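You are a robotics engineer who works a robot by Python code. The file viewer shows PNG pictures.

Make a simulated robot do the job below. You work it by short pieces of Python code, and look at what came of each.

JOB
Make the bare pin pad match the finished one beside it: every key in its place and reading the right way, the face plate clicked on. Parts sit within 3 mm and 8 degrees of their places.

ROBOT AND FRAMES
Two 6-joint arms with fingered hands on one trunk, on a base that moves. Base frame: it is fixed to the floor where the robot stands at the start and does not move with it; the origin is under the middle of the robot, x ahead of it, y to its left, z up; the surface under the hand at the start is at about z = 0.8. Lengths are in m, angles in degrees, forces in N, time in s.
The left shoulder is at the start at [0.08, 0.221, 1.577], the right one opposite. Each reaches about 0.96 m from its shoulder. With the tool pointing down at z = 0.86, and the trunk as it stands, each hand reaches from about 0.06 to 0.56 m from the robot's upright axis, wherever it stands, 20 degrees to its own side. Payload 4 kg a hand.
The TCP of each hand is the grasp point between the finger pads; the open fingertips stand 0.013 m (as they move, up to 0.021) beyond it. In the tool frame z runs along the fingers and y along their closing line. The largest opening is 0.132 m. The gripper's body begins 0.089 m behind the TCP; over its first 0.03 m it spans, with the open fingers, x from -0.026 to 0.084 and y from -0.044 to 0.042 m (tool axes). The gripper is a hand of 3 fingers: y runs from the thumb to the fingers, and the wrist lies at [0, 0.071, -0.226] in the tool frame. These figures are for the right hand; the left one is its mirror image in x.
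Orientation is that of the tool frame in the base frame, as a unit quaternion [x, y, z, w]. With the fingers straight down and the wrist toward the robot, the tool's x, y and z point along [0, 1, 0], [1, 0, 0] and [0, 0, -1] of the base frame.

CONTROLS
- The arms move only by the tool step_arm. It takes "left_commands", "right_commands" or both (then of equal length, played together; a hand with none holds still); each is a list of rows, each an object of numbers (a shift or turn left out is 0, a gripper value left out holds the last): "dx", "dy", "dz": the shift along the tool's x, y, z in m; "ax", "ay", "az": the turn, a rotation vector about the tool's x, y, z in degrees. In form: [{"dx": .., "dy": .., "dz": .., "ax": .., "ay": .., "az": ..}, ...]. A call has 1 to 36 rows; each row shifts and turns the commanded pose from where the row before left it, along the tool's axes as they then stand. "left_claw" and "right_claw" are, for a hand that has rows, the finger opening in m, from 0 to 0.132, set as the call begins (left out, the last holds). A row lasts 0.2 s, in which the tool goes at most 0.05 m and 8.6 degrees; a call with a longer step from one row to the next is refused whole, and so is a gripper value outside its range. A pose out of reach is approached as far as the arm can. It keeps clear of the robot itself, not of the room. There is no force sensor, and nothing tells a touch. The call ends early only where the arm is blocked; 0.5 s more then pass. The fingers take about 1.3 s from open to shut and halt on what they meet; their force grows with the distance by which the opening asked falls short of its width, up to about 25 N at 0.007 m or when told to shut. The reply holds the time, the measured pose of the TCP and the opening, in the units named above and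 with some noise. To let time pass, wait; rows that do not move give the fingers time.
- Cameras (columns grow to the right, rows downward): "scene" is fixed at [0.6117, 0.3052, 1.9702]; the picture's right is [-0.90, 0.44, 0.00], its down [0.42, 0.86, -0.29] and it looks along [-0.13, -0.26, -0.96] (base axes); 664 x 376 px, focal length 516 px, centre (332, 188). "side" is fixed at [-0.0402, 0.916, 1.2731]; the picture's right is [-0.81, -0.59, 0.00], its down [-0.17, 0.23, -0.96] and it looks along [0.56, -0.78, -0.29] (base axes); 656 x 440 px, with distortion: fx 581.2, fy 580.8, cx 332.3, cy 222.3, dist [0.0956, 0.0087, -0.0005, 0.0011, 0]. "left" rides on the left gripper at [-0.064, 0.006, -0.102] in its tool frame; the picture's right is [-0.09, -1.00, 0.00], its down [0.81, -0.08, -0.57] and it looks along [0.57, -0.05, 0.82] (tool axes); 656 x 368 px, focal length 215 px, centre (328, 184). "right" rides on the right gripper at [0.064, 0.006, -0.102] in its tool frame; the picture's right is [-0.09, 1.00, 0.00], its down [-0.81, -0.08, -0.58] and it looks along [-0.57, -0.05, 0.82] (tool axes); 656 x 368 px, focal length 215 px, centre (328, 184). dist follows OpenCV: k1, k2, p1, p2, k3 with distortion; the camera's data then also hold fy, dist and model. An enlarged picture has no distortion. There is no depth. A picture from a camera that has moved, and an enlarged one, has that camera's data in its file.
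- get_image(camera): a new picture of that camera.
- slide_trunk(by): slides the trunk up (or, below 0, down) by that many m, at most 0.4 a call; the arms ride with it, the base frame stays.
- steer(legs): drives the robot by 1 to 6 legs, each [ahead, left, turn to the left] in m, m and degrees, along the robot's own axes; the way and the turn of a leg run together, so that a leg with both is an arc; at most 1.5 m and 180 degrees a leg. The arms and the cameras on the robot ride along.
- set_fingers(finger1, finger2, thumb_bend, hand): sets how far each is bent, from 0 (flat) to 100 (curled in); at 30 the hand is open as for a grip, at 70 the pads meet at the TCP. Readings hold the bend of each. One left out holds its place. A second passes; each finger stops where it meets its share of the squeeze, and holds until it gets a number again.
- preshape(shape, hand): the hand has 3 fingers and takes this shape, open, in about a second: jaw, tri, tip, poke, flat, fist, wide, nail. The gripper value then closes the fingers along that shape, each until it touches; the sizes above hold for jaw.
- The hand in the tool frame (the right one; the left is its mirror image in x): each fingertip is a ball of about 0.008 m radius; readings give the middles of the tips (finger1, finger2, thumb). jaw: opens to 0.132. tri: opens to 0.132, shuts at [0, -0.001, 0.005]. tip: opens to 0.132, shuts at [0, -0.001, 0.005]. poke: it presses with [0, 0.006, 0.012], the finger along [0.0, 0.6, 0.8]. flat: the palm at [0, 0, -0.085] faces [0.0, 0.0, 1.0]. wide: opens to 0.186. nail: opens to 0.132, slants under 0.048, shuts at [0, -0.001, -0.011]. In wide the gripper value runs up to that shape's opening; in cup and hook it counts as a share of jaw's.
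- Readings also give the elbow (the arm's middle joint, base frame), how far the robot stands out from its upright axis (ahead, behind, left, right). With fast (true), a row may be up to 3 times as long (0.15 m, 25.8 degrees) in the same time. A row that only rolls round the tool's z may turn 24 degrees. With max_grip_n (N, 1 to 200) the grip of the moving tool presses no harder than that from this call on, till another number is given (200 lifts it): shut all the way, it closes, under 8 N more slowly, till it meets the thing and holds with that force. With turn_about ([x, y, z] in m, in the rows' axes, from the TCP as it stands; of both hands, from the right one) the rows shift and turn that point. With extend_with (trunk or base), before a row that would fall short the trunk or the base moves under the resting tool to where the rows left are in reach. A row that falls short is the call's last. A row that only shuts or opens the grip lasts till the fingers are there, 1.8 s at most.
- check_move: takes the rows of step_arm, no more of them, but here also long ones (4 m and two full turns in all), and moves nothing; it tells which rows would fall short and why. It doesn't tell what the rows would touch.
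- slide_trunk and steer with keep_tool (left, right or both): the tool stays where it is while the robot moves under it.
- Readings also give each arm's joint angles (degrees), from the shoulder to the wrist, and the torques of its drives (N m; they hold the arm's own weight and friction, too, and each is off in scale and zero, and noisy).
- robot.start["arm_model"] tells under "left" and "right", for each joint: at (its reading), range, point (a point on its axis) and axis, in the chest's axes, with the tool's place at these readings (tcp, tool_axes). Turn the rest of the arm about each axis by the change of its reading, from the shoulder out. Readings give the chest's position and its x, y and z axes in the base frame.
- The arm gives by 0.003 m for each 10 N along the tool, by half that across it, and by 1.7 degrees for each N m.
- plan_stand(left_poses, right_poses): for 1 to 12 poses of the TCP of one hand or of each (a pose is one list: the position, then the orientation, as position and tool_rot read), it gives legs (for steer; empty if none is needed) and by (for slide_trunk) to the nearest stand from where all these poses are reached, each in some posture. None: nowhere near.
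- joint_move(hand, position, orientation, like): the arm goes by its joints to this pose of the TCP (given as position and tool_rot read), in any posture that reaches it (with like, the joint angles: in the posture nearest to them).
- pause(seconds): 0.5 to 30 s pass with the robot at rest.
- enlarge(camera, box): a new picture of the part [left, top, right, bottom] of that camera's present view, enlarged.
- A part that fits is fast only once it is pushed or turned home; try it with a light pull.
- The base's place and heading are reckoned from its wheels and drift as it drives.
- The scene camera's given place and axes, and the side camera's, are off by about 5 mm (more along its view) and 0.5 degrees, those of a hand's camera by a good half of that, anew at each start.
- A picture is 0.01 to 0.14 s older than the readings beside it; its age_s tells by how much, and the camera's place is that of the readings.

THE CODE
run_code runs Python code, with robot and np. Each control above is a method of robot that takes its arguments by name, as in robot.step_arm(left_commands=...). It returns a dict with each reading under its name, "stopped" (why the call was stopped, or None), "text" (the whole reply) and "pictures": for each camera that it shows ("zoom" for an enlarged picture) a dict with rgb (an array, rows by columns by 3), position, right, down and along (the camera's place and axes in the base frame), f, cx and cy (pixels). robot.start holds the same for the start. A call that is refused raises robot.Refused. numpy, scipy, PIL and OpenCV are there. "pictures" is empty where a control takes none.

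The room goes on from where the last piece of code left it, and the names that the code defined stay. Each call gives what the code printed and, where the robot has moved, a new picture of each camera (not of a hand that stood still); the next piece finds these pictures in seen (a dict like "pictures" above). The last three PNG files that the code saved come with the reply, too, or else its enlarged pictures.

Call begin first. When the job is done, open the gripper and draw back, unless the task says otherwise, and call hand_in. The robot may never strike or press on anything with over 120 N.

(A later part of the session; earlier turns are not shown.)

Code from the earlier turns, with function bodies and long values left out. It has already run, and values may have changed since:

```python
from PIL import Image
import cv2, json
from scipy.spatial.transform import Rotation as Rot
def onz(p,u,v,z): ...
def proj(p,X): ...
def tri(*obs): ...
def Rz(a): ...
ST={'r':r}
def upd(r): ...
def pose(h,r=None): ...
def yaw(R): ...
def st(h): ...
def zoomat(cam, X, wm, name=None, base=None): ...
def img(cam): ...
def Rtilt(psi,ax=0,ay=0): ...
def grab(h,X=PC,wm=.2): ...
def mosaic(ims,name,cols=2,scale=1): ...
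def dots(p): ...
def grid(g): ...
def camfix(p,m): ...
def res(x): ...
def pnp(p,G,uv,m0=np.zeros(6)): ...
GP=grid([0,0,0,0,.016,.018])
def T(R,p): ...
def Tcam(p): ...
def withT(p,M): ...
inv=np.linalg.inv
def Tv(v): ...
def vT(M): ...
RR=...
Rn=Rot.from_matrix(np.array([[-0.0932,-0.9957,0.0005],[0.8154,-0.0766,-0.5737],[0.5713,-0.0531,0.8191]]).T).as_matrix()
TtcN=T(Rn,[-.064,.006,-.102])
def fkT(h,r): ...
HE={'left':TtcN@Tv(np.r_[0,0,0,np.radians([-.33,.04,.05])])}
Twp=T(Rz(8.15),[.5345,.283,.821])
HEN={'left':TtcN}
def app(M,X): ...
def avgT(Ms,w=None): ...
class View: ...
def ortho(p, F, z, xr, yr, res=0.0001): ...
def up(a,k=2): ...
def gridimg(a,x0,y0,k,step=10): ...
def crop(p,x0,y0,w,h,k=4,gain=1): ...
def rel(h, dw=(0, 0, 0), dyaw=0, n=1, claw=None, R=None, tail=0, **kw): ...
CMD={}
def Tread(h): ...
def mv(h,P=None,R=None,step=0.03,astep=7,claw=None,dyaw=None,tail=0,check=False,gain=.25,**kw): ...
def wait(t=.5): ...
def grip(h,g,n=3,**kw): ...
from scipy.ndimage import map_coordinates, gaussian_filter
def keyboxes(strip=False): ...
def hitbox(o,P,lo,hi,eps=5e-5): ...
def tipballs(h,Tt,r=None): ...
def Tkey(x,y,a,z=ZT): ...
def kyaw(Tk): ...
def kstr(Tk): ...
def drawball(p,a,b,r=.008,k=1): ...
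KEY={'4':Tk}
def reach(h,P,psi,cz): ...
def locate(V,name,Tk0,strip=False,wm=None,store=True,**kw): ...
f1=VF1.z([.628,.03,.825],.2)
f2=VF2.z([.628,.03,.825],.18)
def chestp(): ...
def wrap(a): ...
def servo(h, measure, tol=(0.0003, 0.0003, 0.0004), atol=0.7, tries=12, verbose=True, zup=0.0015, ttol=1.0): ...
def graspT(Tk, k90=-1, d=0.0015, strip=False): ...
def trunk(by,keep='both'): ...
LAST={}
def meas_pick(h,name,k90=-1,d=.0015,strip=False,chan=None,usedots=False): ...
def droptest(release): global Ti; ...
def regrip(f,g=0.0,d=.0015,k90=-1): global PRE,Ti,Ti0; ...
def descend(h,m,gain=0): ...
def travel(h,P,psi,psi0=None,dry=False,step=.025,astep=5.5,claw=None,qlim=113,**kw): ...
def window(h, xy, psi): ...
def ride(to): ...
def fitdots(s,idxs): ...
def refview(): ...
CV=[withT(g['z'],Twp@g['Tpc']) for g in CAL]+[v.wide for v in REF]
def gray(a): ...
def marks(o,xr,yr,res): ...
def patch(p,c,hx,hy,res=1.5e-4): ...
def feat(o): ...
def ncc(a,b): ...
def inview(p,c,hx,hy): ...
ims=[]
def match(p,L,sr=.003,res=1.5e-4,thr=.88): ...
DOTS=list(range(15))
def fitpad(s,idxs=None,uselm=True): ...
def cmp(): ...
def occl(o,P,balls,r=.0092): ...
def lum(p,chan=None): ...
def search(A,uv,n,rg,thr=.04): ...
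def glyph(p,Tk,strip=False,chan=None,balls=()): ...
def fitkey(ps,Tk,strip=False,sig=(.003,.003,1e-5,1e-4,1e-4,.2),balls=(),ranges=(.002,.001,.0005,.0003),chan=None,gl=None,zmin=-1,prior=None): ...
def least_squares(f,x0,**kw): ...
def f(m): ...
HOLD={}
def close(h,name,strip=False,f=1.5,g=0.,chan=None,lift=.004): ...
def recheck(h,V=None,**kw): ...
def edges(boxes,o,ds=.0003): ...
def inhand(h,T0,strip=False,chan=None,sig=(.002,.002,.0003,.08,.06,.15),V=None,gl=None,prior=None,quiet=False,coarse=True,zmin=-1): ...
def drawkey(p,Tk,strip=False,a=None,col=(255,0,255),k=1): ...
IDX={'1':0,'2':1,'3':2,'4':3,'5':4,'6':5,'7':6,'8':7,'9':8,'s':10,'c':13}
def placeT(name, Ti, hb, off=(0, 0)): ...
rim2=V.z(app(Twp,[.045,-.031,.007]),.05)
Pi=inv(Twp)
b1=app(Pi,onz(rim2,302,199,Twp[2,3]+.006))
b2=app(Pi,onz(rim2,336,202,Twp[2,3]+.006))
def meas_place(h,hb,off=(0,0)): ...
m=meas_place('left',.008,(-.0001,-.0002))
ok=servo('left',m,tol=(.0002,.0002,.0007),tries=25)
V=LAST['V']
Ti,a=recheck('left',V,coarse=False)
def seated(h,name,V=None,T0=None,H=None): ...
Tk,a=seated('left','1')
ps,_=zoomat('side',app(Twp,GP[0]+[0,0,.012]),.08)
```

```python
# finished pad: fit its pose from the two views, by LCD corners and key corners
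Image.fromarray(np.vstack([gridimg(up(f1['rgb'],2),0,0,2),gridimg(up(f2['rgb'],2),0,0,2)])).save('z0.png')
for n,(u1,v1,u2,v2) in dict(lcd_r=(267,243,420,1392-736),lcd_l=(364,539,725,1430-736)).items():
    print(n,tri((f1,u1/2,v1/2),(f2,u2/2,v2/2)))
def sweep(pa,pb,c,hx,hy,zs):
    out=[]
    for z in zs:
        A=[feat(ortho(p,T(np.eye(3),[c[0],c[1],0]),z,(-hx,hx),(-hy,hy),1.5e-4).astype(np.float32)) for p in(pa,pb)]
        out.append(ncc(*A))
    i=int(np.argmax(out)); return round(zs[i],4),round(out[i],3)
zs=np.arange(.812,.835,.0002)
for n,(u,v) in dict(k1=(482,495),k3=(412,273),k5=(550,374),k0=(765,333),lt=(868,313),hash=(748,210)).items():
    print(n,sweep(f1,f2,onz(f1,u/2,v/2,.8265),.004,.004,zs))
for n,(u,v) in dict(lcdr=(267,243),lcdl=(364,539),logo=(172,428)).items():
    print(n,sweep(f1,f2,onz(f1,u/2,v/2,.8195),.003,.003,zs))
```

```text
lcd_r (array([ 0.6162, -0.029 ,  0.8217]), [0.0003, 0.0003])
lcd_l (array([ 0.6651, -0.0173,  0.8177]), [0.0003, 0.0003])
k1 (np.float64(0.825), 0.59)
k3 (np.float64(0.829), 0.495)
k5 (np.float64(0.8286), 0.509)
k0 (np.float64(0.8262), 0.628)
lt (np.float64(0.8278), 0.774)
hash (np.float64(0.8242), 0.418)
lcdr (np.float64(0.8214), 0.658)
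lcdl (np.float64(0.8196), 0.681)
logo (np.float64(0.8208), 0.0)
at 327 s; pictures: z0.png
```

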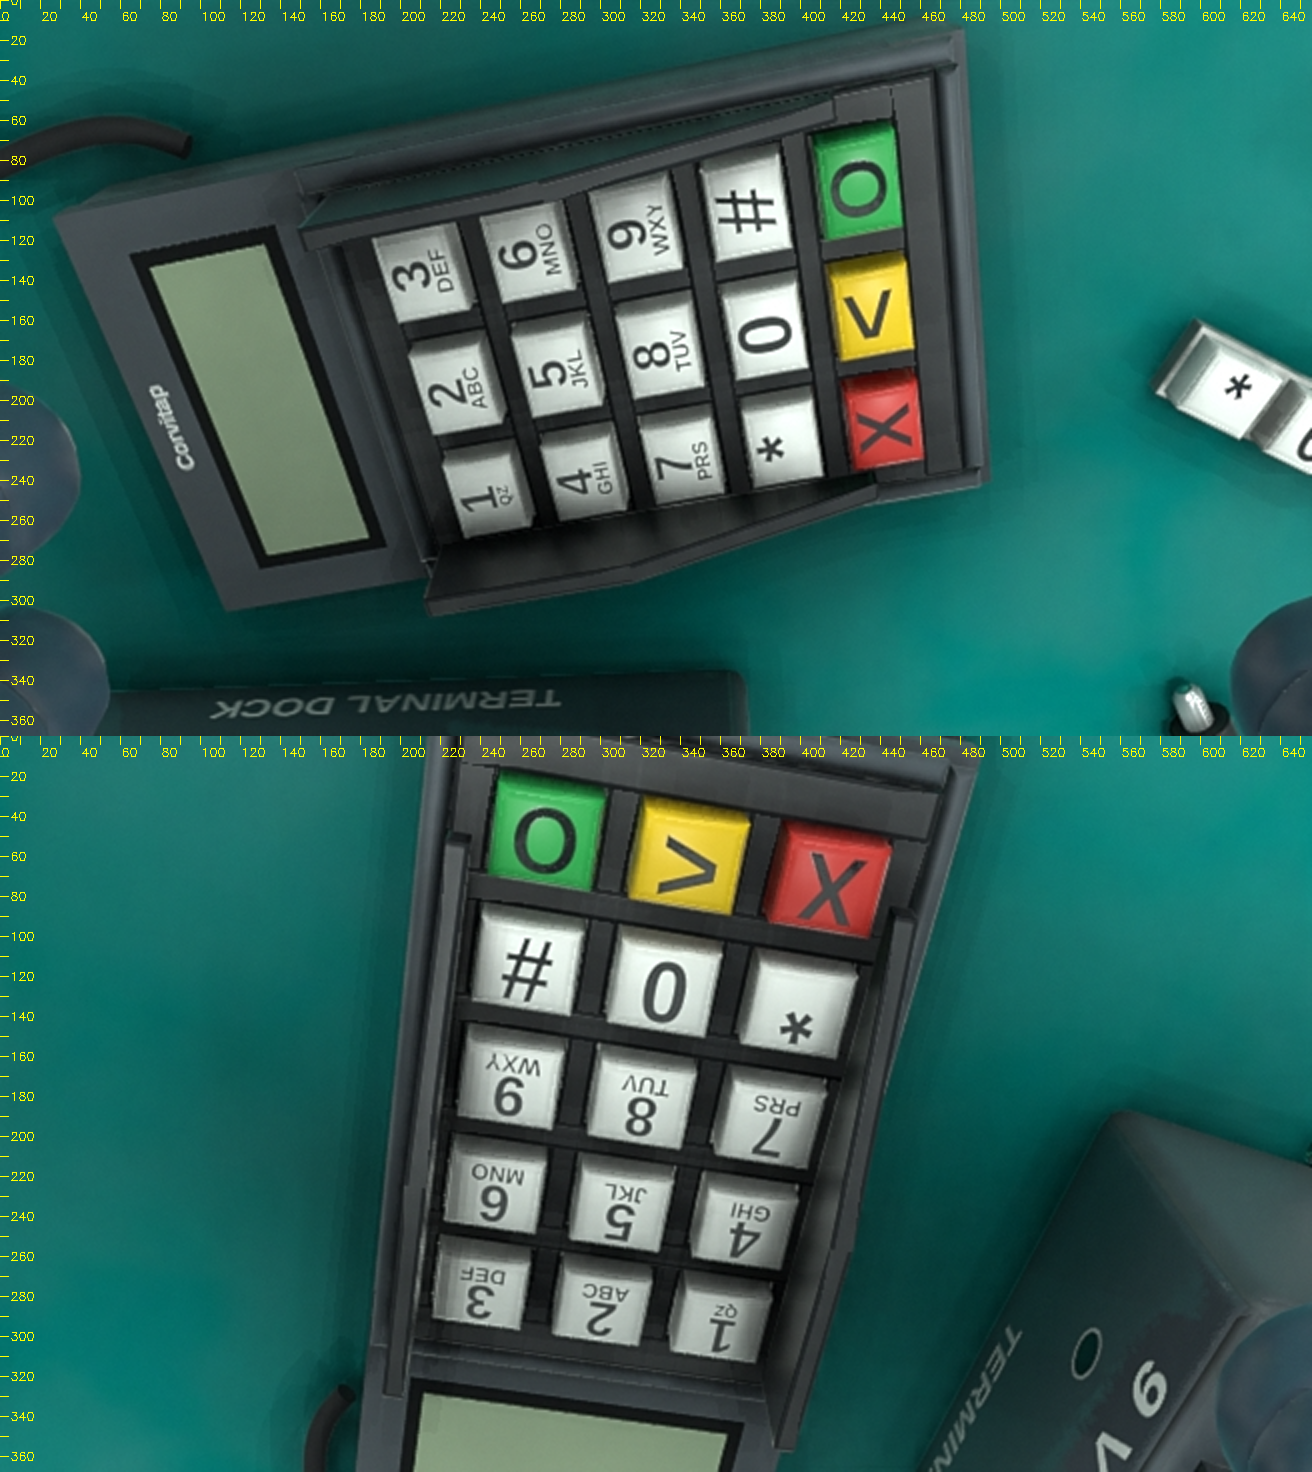

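```python
o=ortho(CV[5],Twp,.0067,(.05,.078),(-.03,.03),5e-5).astype(float)[...,1]
px=o[:,400:800].mean(1); g=np.gradient(gaussian_filter(px,2)); xt=.078-g.argmax()*5e-5; xb=.078-g.argmin()*5e-5
py=o[200:360].mean(0); g=np.gradient(gaussian_filter(py,2)); yl=.03-g.argmax()*5e-5; yr_=.03-g.argmin()*5e-5; print(xt,xb,yl,yr_)
def sub(p,u,v):
    c=np.array([[[u-.5,v-.5]]],np.float32); cv2.cornerSubPix(gray(p['rgb']),c,(3,3),(-1,-1),(3,30,.01)); return c.ravel()+.5
O=[(0,[xb,yr_,None],133.5,121.5),(0,[xb,yl,None],182,269.5),(0,[xt,yr_,None],75,133),(0,[xt,yl,None],134,277.5),(1,[xb,yr_,None],210,328),(1,[xb,yl,None],362.5,347),
 (1,[.0375,.0115,1],335,305.5),(1,[.0375,.0245,1],378,313),(1,[.0375,-.0245,1],216,291),(1,[.0375,-.0115,1],260,296.5),(1,[-.0265,.0115,1],384,93),(1,[-.0265,.0245,1],434,101),(1,[-.0265,-.0245,1],243,71),(1,[-.0265,-.0115,1],295.5,77),
 (1,[-.0105,-.0245,1],236,133),(1,[-.0105,.0245,1],419,161),
 (0,[.0375,.0115,1],221.5,229),(0,[.0375,.0245,1],235.5,268),(0,[.0375,-.0115,1],200,161),(0,[.0375,-.0065,1],204,174),(0,[-.0265,.0245,1],425,234.5),(0,[-.0105,.0245,1],375.5,243),(0,[.0055,.0245,1],327,251)]
UV=[sub((f1,f2)[k],u,v) for k,X,u,v in O]
def f(x):
    F=T(Rz(np.degrees(x[3])),x[:3]); cams=[camfix(f1,x[5:11]),camfix(f2,x[11:17])]
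    return np.r_[np.concatenate([proj(cams[k],app(F,[X[0],X[1],.0067 if X[2] is None else x[4]]))[0]-uv for (k,X,_,_),uv in zip(O,UV)])/.5,x[5:17]/([.001]*3+[.003]*3+[.001]*3+[.003]*3)]
q=least_squares(f,np.r_[.628,.03,.813,np.radians(-80),.0125,np.zeros(12)],x_scale=1e-3,loss='soft_l1'); print(q.x[:5],np.round(q.fun[:-12],1))
Twf=T(Rz(np.degrees(q.x[3])),q.x[:3]); f1c,f2c=camfix(f1,q.x[5:11]),camfix(f2,q.x[11:17])
```

```text
0.07355 0.0553 0.0247 -0.024600000000000004
[ 0.625   0.0305  0.8128 -1.2871  0.0133] [ 0.5  0.2  0.5 -0.2 -0.2 -0.7  0.1  0.3 -0.8  0.3  0.9  0.  -0.3 -0.3 -0.1 -0.4 -0.  -0.8 -0.1 -1.1  0.7 -0.1  1.1  0.2 -1.4  1.7 -0.8  0.6  0.2 -0.1  0.4
  0.1 -0.4  6.2 -0.4 -2.4 -0.5 -0.4  0.5  7.   3.4  0.5 -0.3 -0.8 -1.  -0.2]
at 327 s; pictures: none, as the robot has not moved
```

```python
PLACED={'1':dict(HOLD['left'])}; DOTS.remove(0)
def lift(h,z,step=.004): return mv(h,np.r_[CMD[h][:2,3],z],step=step,gain=0)
lift('left',.856)
V=View('left'); Tk,a=seated('left','1',V,T(np.eye(3),GP[0]+[0,0,.0015])); K1a=(LAST['p'],)
travel('left',[.57,.26,.868],70,claw=.022)
travel('left',[.572,.235,.868],110); wait()
V=View('left'); print(V.n); Tk,b=seated('left','1',V,T(np.eye(3),GP[0]+[0,0,.0015])); K1a+=(LAST['p'],)
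Tk,e=fitkey(list(K1a),Twp@Tk,sig=(.002,.002,.002,.2,.2,.2),gl=HOLD['left']['gl'],zmin=.0065,ranges=(.0005,.0003),balls=tipballs('left',V.Tt)); print(kstr(inv(Twp)@Tk),e)
mosaic([a,b],'m.png')
G=graspT(KEY['4'],0); travel('left',np.r_[G[:2,3],.86],yaw(G[:3,:3])); lift('left',.829,.01); wait()
m=meas_pick('left','4',k90=0); Ta,Tg=m(); print(Tg[:3,3]-Ta[:3,3],LAST['e'])
```

```text
1 rel. to seat: top [-0.16 -0.81  2.37] yaw -0.1 tilt [-1.   0.1] (0.018, 211, 212)
(0, 5)
1 rel. to seat: top [-0.14 -0.24  1.54] yaw -0.9 tilt [-3.8 -2.5] (0.022, 216, 225)
[32.2  18.38  1.04] yaw -0.6 tilt [-2.4 -2.1] (0.055, 428, 442)
[-0.0004 -0.0012 -0.0147] (0.016, 219, 233)
at 338 s; pictures: scene, left, side, m.png
```

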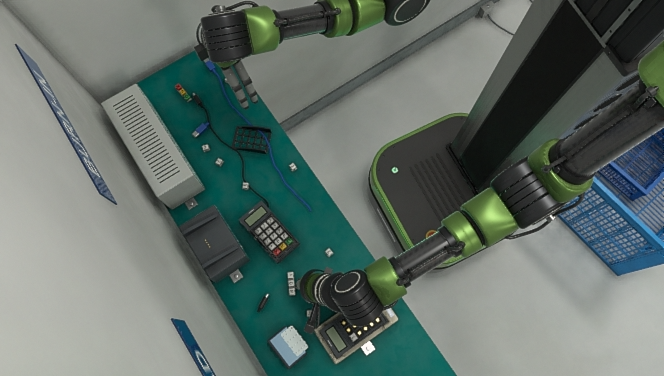

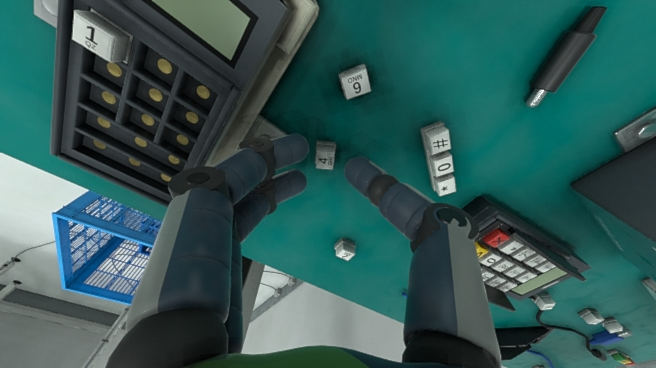

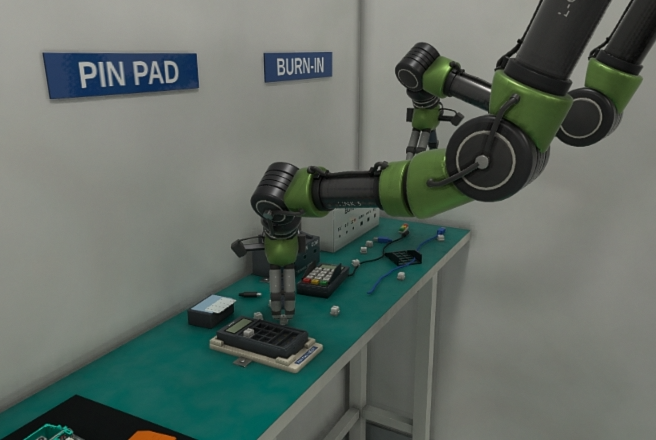

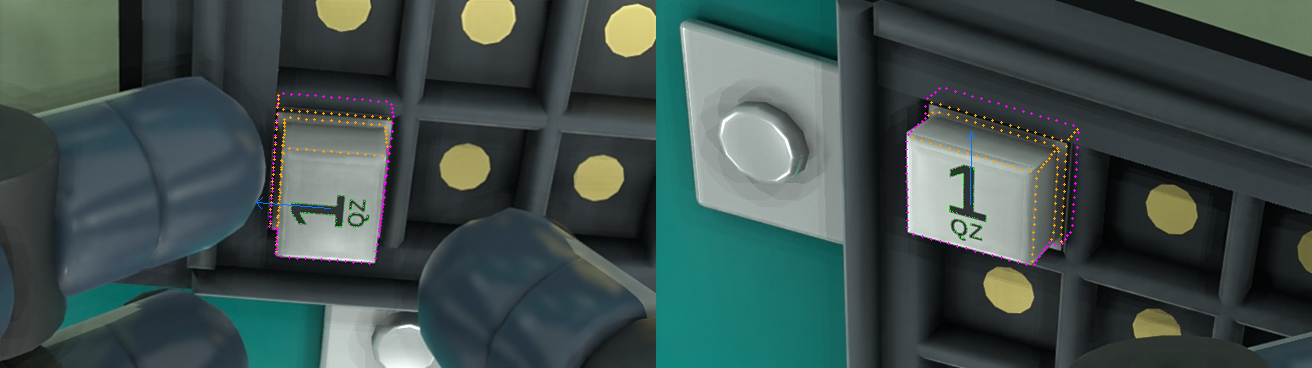

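```python
SEAT=.001
def pick(h,name,k90=0,d=.0013,strip=False,chan=None,f=1.5,tol=(.0003,.0006,.0004),g=0.):
    m=meas_pick(h,name,k90=k90,d=d,strip=strip,chan=chan)
    descend(h,m); ok=servo(h,m,tol=tol,tries=20,verbose=False)
    if not ok: raise Exception('no align')
    return close(h,name,strip,f=f,chan=chan,g=g)
a=pick('left','4')
lift('left',.835); wait(); Ti,b=recheck('left'); HOLD['left']['Ti']=Ti
mosaic([a,b],'m.png')
```

```text
pre: top [-0.19  0.69  3.44]
[[-0.0124, 0.01, 0.005], [0.0124, 0.0103, 0.0044], [0.0, -0.0124, 0.0044]]
in hand: top [ 0.22 -0.19  3.36] bot [ 0.18 -0.45 15.66] yaw -1.0 tilt [0.2 1.2] (0.007, 181, 187) gap 0.0077
in hand: top [ 0.2  -0.18  3.32] bot [ 0.15 -0.39 15.62] yaw -1.3 tilt [0.2 1. ] (0.011, 179, 186) gap 0.0077
at 372 s; pictures: scene, left, side, m.png
```

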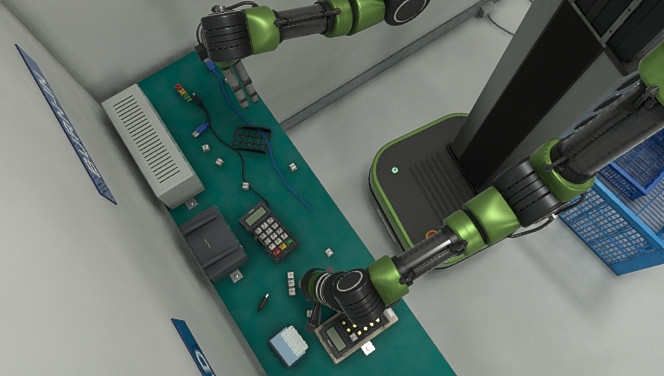

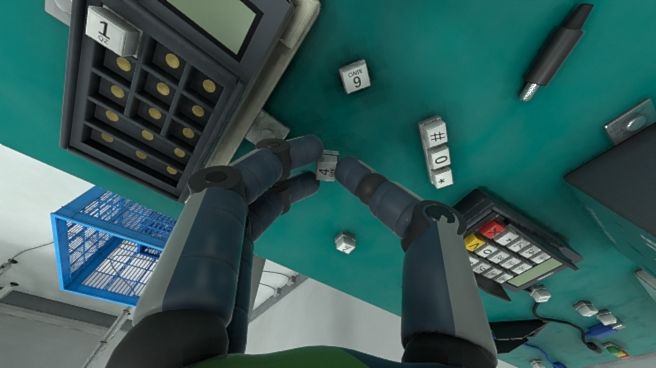

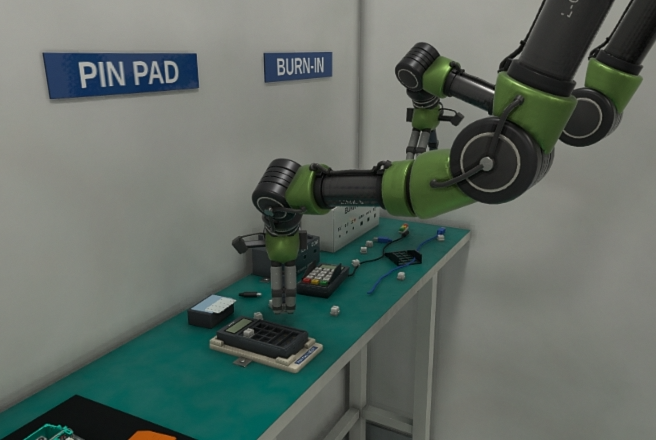

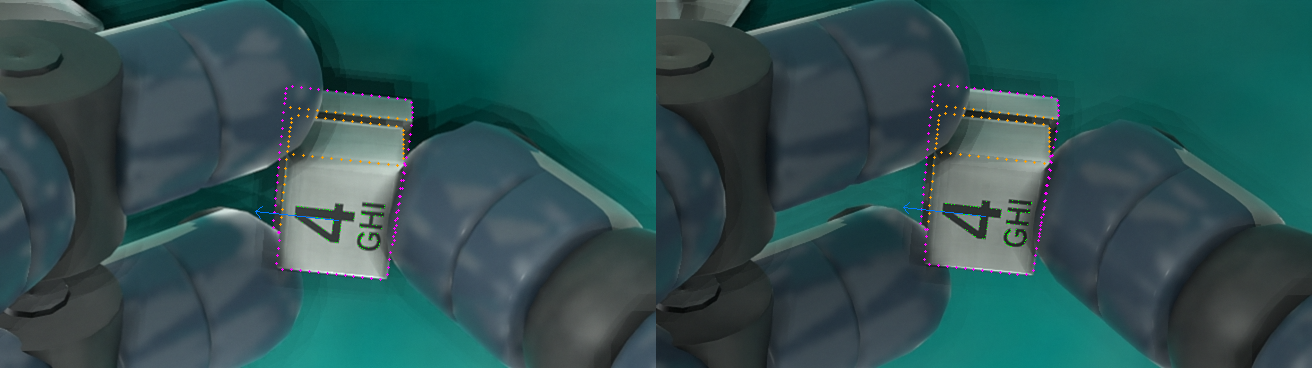

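```python
def obstacles():
    B=[((-.05,-.035,-.01),(.085,.035,.006)),((.0444,-.033,0),(.0475,.033,.009)),((-.0475,-.033,0),(-.0444,.033,.009)),((-.0475,.0298,0),(.0475,.033,.009)),((-.0475,-.033,0),(.0475,-.0298,.009))]
    for n in PLACED:
        for k in ((-1,0,1) if n in 'sc' else (0,)):
            c=GP[IDX[n]+k]; B.append((c+[-.0058,-.0068,0],c+[.0058,.0068,.0135]))
    return B
def clearance(Tt):
    M=inv(Twp)@Tt; dm=9
    for g in (0,.003,.006):
        for b,r in (([.012,.0105+g,.005],.0083),([-.012,.0105+g,.005],.0083),([0,-.0125-g,.0042],.009)):
            c=app(M,b)
            for lo,hi in obstacles(): dm=min(dm,np.linalg.norm(c-np.clip(c,lo,hi))-r)
    return dm
def lowest(name,Ti,margin=.0008):
    for hb in np.arange(.0075,.02,.0001):
        if clearance(placeT(name,Ti,hb))>margin: return hb
CHEST={0:1.507,1:1.525,2:1.537,3:1.55,4:1.563}
def carry(h='left'):
    H=HOLD[h]; G=placeT(H['name'],H['Ti'],.0185); cz=CHEST[IDX[H['name']]//3]
    by=cz-chestp()[2]; z=G[2,3]
    if by>0: ride(cz)
    if CMD[h][2,3]<z+max(0,-by): lift(h,z+max(0,-by),.01)
    if by<0: ride(cz)
    travel(h,G[:3,3],yaw(G[:3,:3])); wait()
def align(h='left',off=(0,0),hb=None,tol=(.0002,.0002,.0005),atol=.7):
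    H=HOLD[h]; V=View(h); Ti,a0=recheck(h,V,coarse=False)
    hb=hb or lowest(H['name'],H['Ti']); print('hb',hb)
    m=meas_place(h,hb+.002,off); descend(h,m)
    m=meas_place(h,hb,off); ok=servo(h,m,tol=tol,atol=atol,tries=40,verbose=False); print('aligned',ok)
    V=LAST['V']; Ti,a=recheck(h,V,coarse=False); Tk=inv(Twp)@V.Tt@Ti; Tk[:3,3]-=GP[IDX[H['name']]]; print(V.n,V.err,'key off its well',kstr(Tk))
    ps,_=zoomat('side',app(Twp,GP[IDX[H['name']]]+[0,0,.012]),.08)
    return ok,a,ps['rgb']
carry(); st('left')
ok,a,b=align(off=(.0001,-.0002)); mosaic([a,b],'m.png')
```

```text
left [0.5488 0.3035 0.8575] yaw 9.66 z [ 0.  0. -1.] gap 0.0077 q [10.0, 32.2, 0.0, 39.4, -0.3, -111.6, -0.4] chest [0.0044, 0.0001, 1.5239] t 379.0
in hand: top [ 0.2  -0.05  3.42] bot [ 0.16 -0.4  15.71] yaw -0.6 tilt [0.2 1.6] (0.008, 163, 188) gap 0.0077
hb 0.010500000000000008
aligned True
in hand: top [ 0.22 -0.05  3.46] bot [ 0.19 -0.41 15.76] yaw -0.6 tilt [0.1 1.7] (0.008, 174, 187) gap 0.0077
(9, 8) 0.061 key off its well [-0.16 -0.06 10.44] yaw 0.8 tilt [1.6 0.3]
at 382 s; pictures: scene, right, left, side, m.png
```

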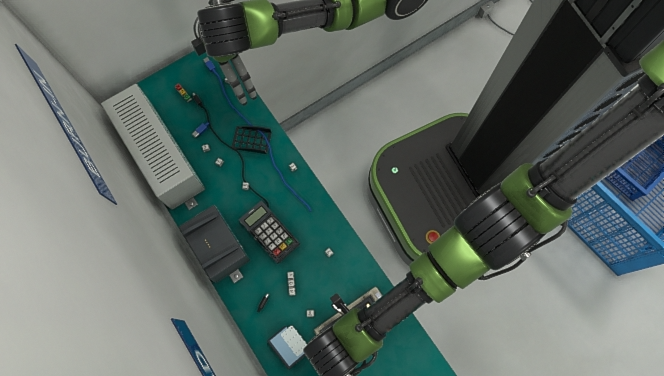

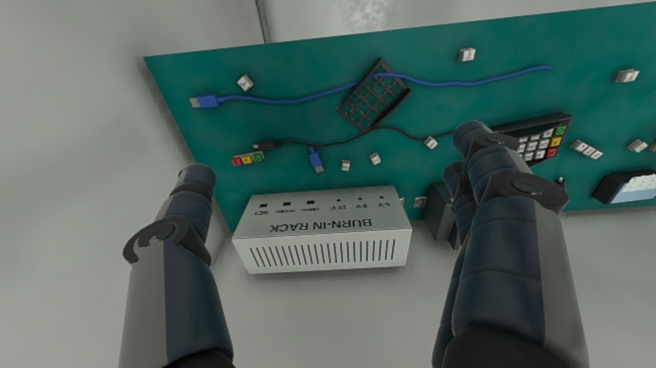

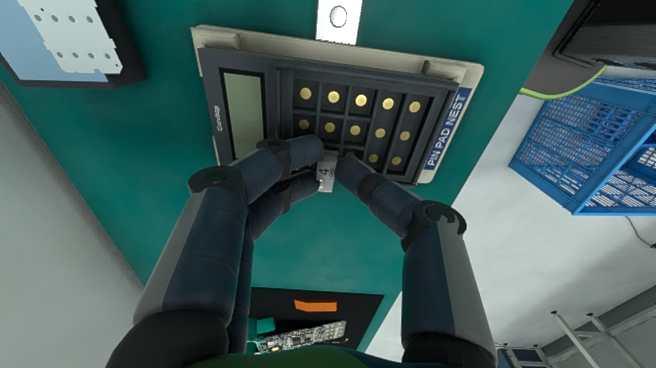

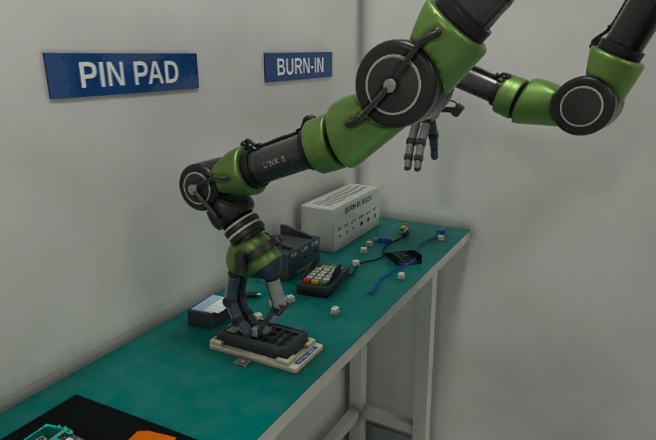

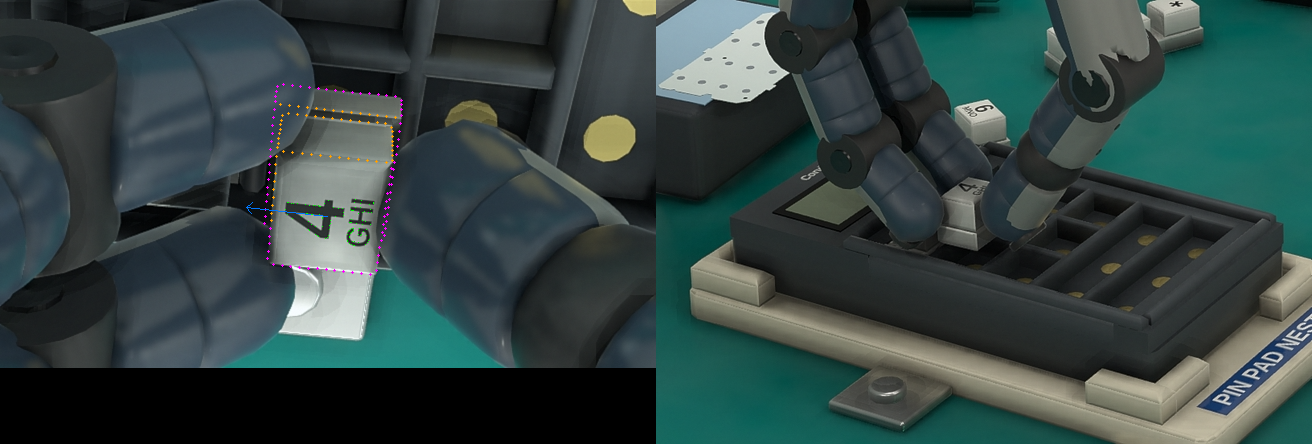

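```python
def release(h='left',g=.016):
    H=HOLD[h]; n=H['name']; grip(h,g,3); wait()
    lift(h,.856); wait(); V=View(h)
    Tk,a=seated(h,n,V,T(np.eye(3),GP[IDX[n]]+[0,0,SEAT]))
    PLACED[n]=dict(H)
    for k in ((-1,0,1) if n in 'sc' else (0,)):
        if IDX[n]+k in DOTS: DOTS.remove(IDX[n]+k)
    ps,_=zoomat('side',app(Twp,GP[IDX[n]]+[0,0,.012]),.08); pw=V.z(Twp[:3,3],.13)
    mosaic([a,pw['rgb'],ps['rgb']],'m.png'); return Tk
Tk=release()
```

```text
4 rel. to seat: top [-0.15 -0.2   1.78] yaw -0.3 tilt [-0.6 -0.1] (0.009, 212, 215)
at 386 s; pictures: scene, left, side, m.png
```

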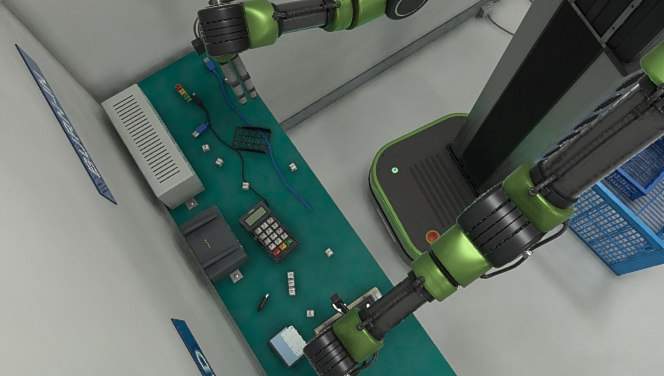

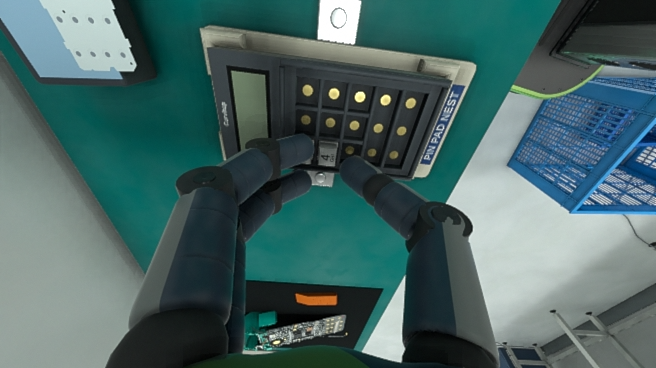

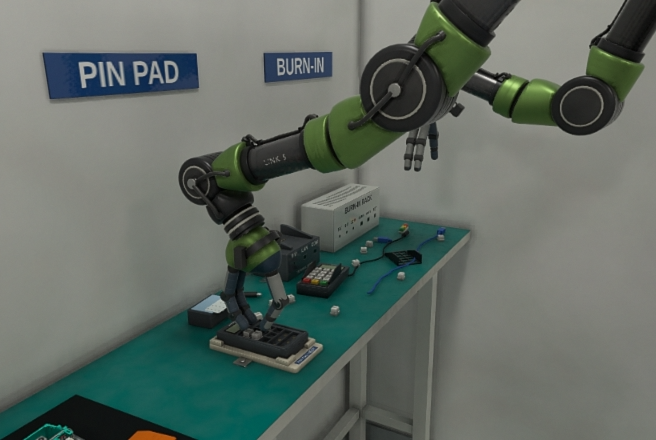

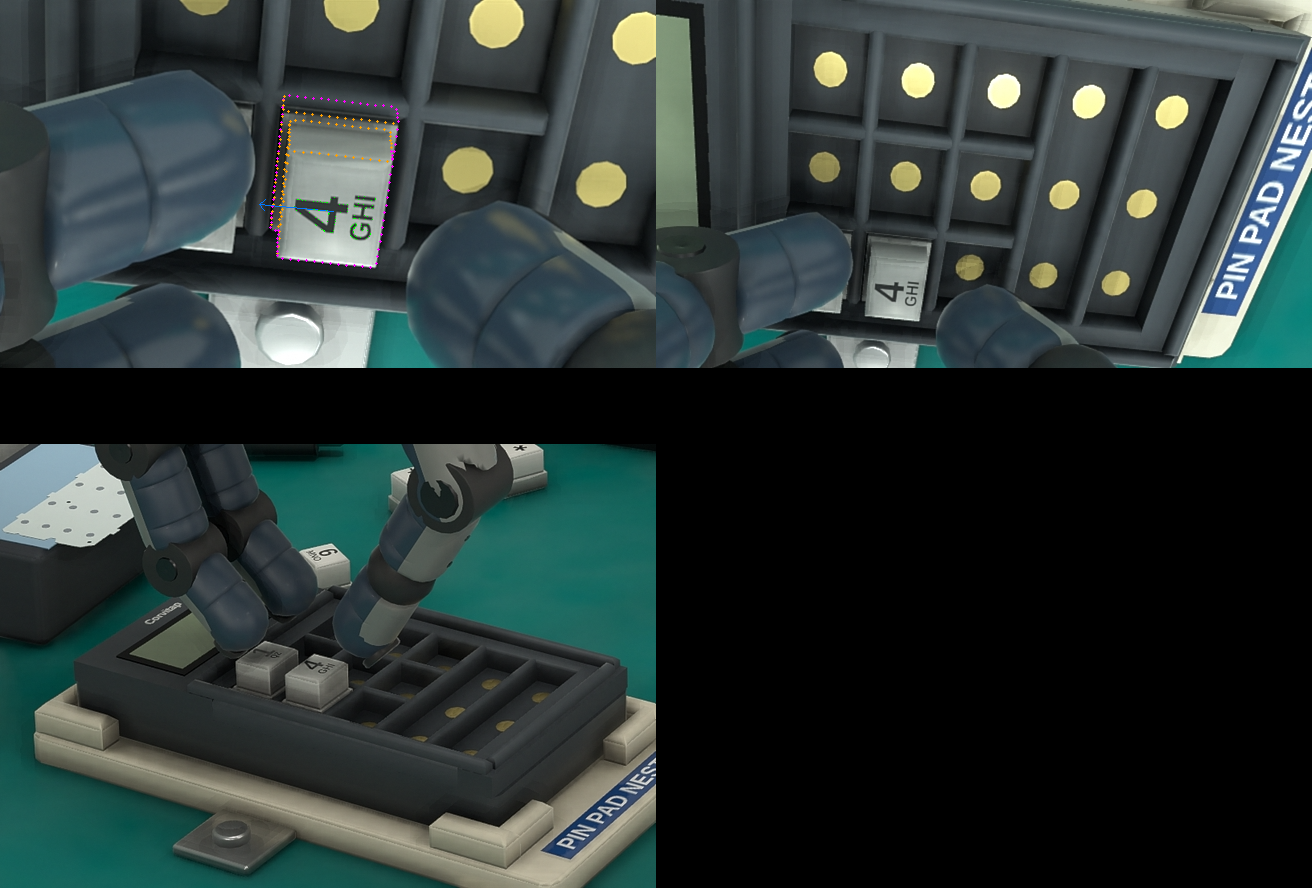

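```python
def parkL():
    lift('left',.858); travel('left',[.54,.31,.87],70); travel('left',[.50,.38,.96],80)
parkL(); ride(1.46); st('left'); st('right')
b=img('right'); pp,RR=pose('right')
Rn=Rot.from_matrix(np.diag([-1,1,1.])@TtcN[:3,:3]@np.diag([-1,1,1.])).as_matrix(); print(Rn,RR.T@Tcam(b)[:3,:3])
HEN['right']=T(Rn,[.064,.006,-.102]); HE['right']=HEN['right'].copy()
upd(robot.preshape(shape='tip',hand='right')); CMD['right']=Tread('right')
travel('right',[.52,-.105,.88],98,claw=.05); wait()
V=View('right',False); ims=[]
for n,X in dict(k5=[.516,-.105,.807],k8=[.635,-.111,.807]).items():
    p=V.z(X,.07); ims.append(ortho(p,T(np.eye(3),X),.0056,(-.02,.02),(-.02,.02),1e-4))
mosaic(ims,'m.png')
```

```text
Traceback (most recent call last):
  File "code53", line 4, in <module>
    parkL(); ride(1.46); st('left'); st('right')
    ~~~~~^^
  File "code53", line 3, in parkL
    lift('left',.858); travel('left',[.54,.31,.87],70); travel('left',[.50,.38,.96],80)
                                                        ~~~~~~^^^^^^^^^^^^^^^^^^^^^^^^^
  File "code34", line 18, in travel
    if tl[-1]>2.5 or tl[0]>2.5: raise Exception('ends need lean %s'%tl)
                                ^^^^^^^^^^^^^^^^^^^^^^^^^^^^^^^^^^^^^^^
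Exception: ends need lean [ 0.  0.  1.  5.  9. 12.]
at 389 s; pictures: scene, left, side
```

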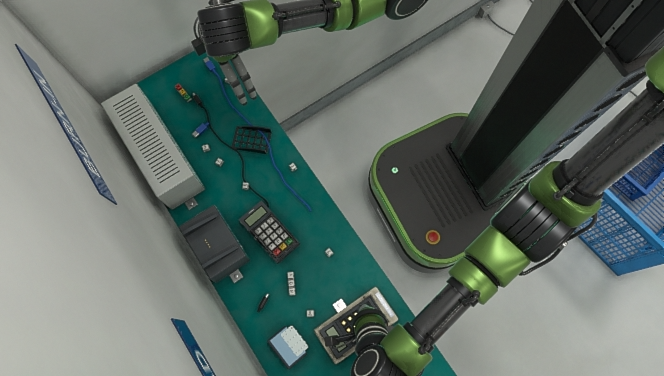

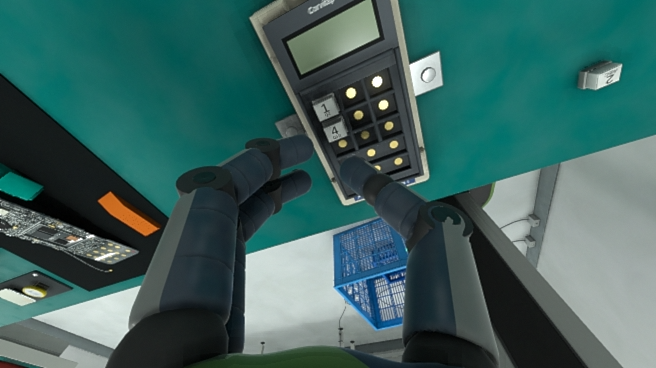

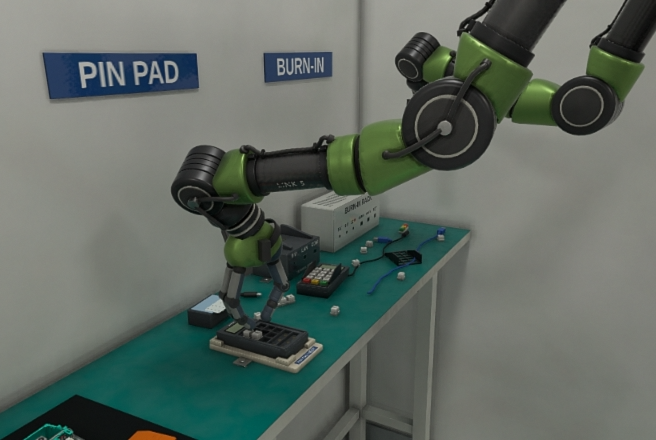

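```python
def parkL():
    travel('left',[.54,.31,.875],85); travel('left',[.51,.37,chestp()[2]-.56],115)
parkL(); ride(1.46); st('left'); st('right')
b=img('right'); pp,RR=pose('right')
Rn=Rot.from_matrix(np.diag([-1,1,1.])@TtcN[:3,:3]@np.diag([-1,1,1.])).as_matrix(); print(Rn,RR.T@Tcam(b)[:3,:3])
HEN['right']=T(Rn,[.064,.006,-.102]); HE['right']=HEN['right'].copy()
upd(robot.preshape(shape='tip',hand='right')); CMD['right']=Tread('right')
travel('right',[.52,-.105,.88],98,claw=.05); wait()
V=View('right',False); ims=[]
for n,X in dict(k5=[.516,-.105,.807],k8=[.635,-.111,.807]).items():
    p=V.z(X,.07); ims.append(ortho(p,T(np.eye(3),X),.0056,(-.02,.02),(-.02,.02),1e-4))
mosaic(ims,'m.png')
```

```text
left [0.5085 0.3688 0.9005] yaw 115.07 z [ 0.0004 -0.002  -1.    ] gap 0.0158 q [28.2, 10.5, 0.0, 90.3, 40.7, -100.2, 94.6] chest [0.0045, 0.0004, 1.4616] t 393.5
right [ 0.561  -0.28    0.9635] yaw 97.80 z [-0.0001  0.002  -1.    ] gap 0.1319 q [-1.2, 14.9, 0.0, 95.0, -40.6, -100.9, -107.8] chest [0.0045, 0.0004, 1.4616] t 393.5
[[-0.0932 -0.8155 -0.5713]
 [ 0.9956 -0.0766 -0.0531]
 [-0.0005 -0.5737  0.819 ]] [[-0.0926 -0.8137 -0.5739]
 [ 0.9957 -0.0746 -0.055 ]
 [ 0.0019 -0.5765  0.8171]]
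at 397 s; pictures: scene, right, left, side, m.png
```

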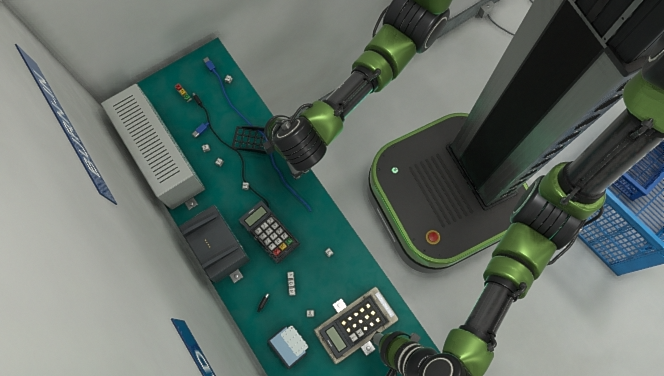

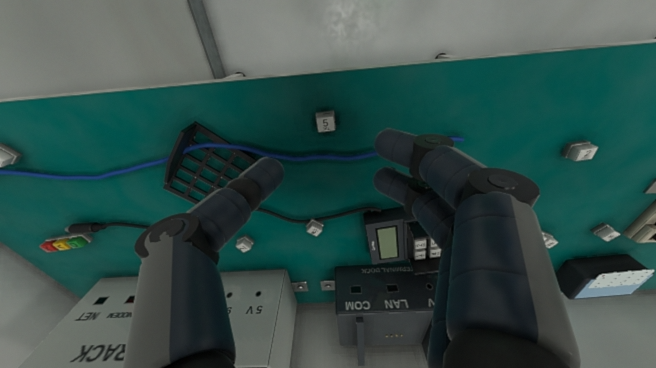

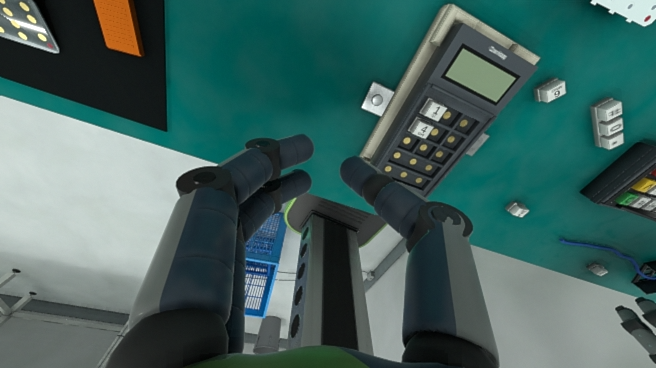

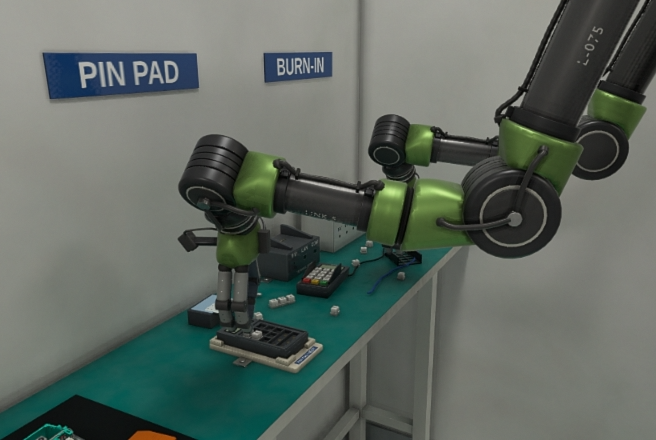

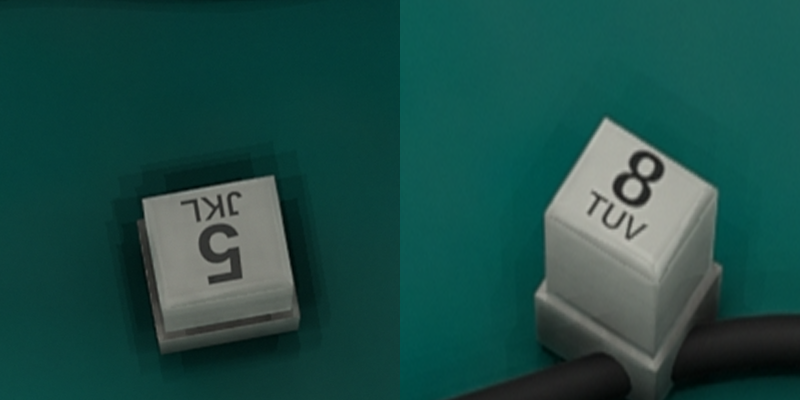

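```python
KEY['5']=Tkey(.513,-.107,-170); CR=[]
def calv():
    wait(); V=View('right',False); p=V.z(app(KEY['5'],[0,0,.007]),.05)
    Tk,e=fitkey(p,KEY['5'],sig=(.005,.005,.005,.003,.003,.2),balls=tipballs('right',V.Tt),ranges=(.004,.002,.001,.0005,.0003))
    print(kstr(Tk),e); 
    if e[0]<.06 and e[1]>.7*e[2]: CR.append((V.Ttool_read,inv(V.Tc)@Tk))
    return drawkey(p,Tk)
ims=[calv()]
for P,ps,ax,ay in [([.513,-.107,.835],98,0,0),([.513,-.107,.835],130,0,0),([.513,-.107,.835],160,0,0),([.513,-.107,.84],130,0,15),([.513,-.107,.84],120,0,-15),([.513,-.107,.845],110,15,0),([.513,-.107,.845],110,-15,0),([.55,-.107,.87],110,0,0),([.48,-.107,.835],110,0,0),([.513,-.107,.835],70,0,0),([.513,-.107,.835],90,0,0)]:
    try: mv('right',P,Rtilt(ps,ax,ay),check=True)
    except Exception as ex: print('skip',P,ps,str(ex)[:150]); continue
    ims.append(calv())
mosaic(ims,'m.png',4,.5)
def f(x,full=False):
    He=HEN['right']@Tv(x[:6]); E=[]
    for Tt,Tck in CR:
        Tk=Tt@He@Tck; E.append(np.r_[app(Tk,[0,0,.007])-x[6:9],np.radians(wrap(kyaw(Tk)-x[9]))])
    E=np.array(E)
    return E if full else np.r_[(E/[.0006,.0006,.0008,.004]).ravel(),x[:3]/.002,x[3:6]/.005]
q=least_squares(f,np.r_[np.zeros(6),.513,-.107,.807,-170],x_scale=[1e-3]*9+[1]); He=HEN['right']@Tv(q.x[:6]); print(He[:3,3],np.degrees(q.x[3:6]),q.x[6:],f(q.x,True).std(0))
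```

```text
[ 510.25 -106.78  804.95] yaw -169.6 tilt [-0.  -0.1] (0.016, 237, 238)
[ 510.37 -106.35  804.76] yaw -169.7 tilt [-0.  -0.1] (0.014, 217, 218)
[ 511.52 -108.1   804.58] yaw -169.8 tilt [-0.  0.] (0.009, 220, 220)
[ 511.79 -109.63  804.51] yaw -169.7 tilt [-0. -0.] (0.01, 220, 221)
[ 511.85 -107.19  806.11] yaw -169.8 tilt [-0.1  0.1] (0.016, 208, 209)
[ 510.31 -107.73  804.47] yaw -169.9 tilt [-0.  0.] (0.012, 224, 225)
[ 508.97 -105.92  804.01] yaw -169.5 tilt [-0. -0.] (0.011, 220, 221)
[ 511.18 -108.12  805.31] yaw -169.7 tilt [-0. -0.] (0.011, 221, 222)
[ 510.64 -106.72  805.28] yaw -169.8 tilt [-0.1  0. ] (0.013, 204, 205)
[ 510.11 -107.28  805.49] yaw -169.7 tilt [-0. -0.] (0.012, 201, 214)
[ 510.91 -105.67  805.17] yaw -169.7 tilt [-0.  0.] (0.008, 220, 221)
[ 510.62 -106.    805.75] yaw -169.6 tilt [-0. -0.] (0.01, 219, 220)
[ 0.0613  0.0054 -0.0987] [ 0.0083  0.0104 -0.0175] [   0.5133   -0.1067    0.8088 -169.6896] [0.0005 0.0003 0.0004 0.0018]
at 420 s; pictures: scene, right, side, m.png
```

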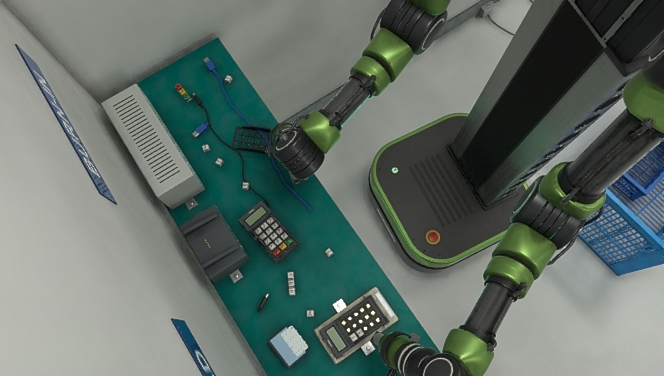

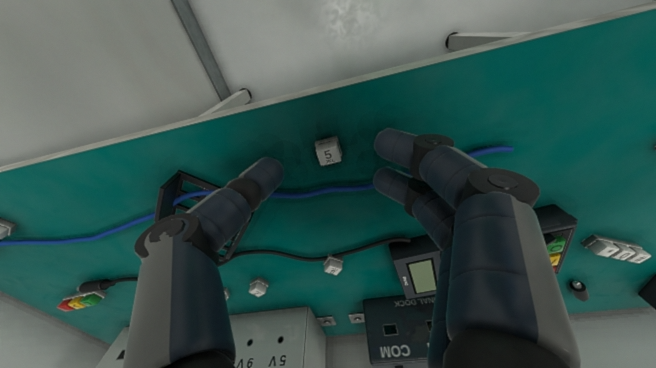

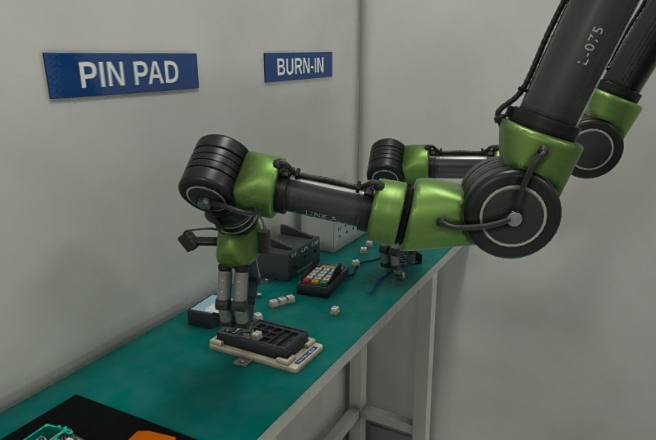

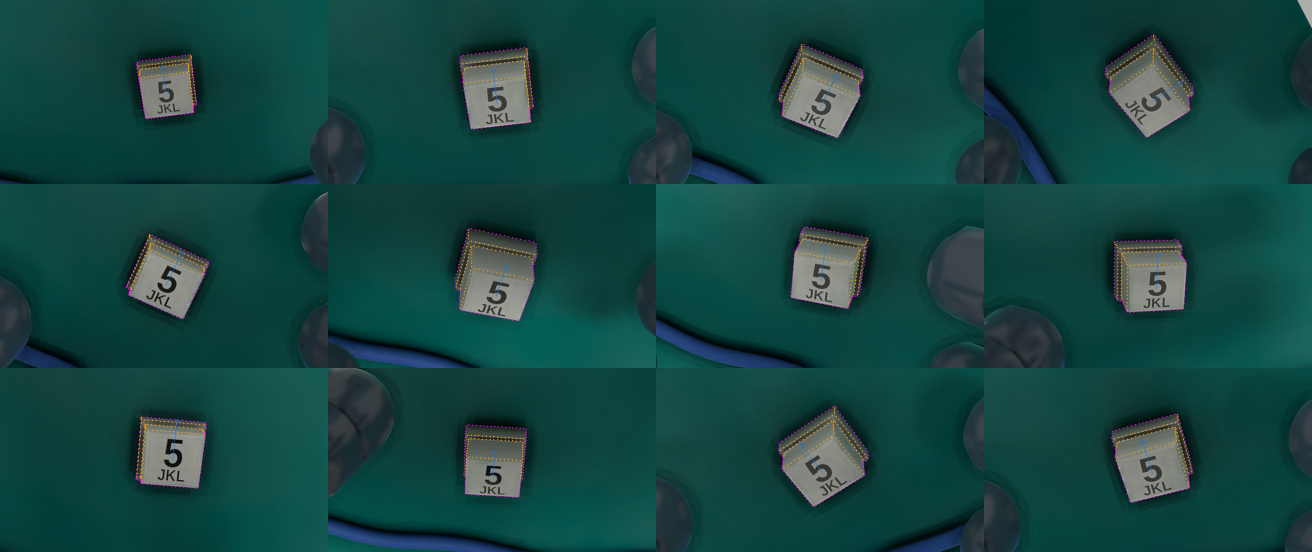

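```python
g_=lambda x:np.r_[f(x),(x[8]-.807)/.0007]
q=least_squares(g_,q.x,x_scale=[1e-3]*9+[1]); He=HEN['right']@Tv(q.x[:6]); print(He[:3,3],np.degrees(q.x[3:6]),q.x[6:],f(q.x,True).std(0))
HE['right']=He; KEY['5']=Tkey(q.x[6],q.x[7],q.x[9])
grip('right',.016,4); ims=[]
for h in ('right','left'):
    V=View(h,False); p=V.z(V.Tt[:3,3],.09); a=p['rgb'].copy(); print(ST['r'][h+'_fingertips'])
    for b in [(.012,.016,.005),(-.012,.016,.005),(0,-.0168,.0042)]: drawball(p,a,app(V.Tt,b))
    ims.append(a if h=='right' else a[:,::-1])
mosaic([up(i) for i in ims],'m.png',1)
```

```text
[ 0.0612  0.0054 -0.0976] [ 0.0236  0.0095 -0.0163] [   0.5133   -0.1067    0.8076 -169.6911] [0.0005 0.0003 0.0004 0.0018]
[[0.0113, 0.0146, 0.0047], [-0.0116, 0.0147, 0.0056], [-0.0006, -0.016, 0.0042]]
[[-0.012, 0.0164, 0.0044], [0.0117, 0.016, 0.0047], [0.0009, -0.0168, 0.0033]]
at 421 s; pictures: scene, right, side, m.png
```

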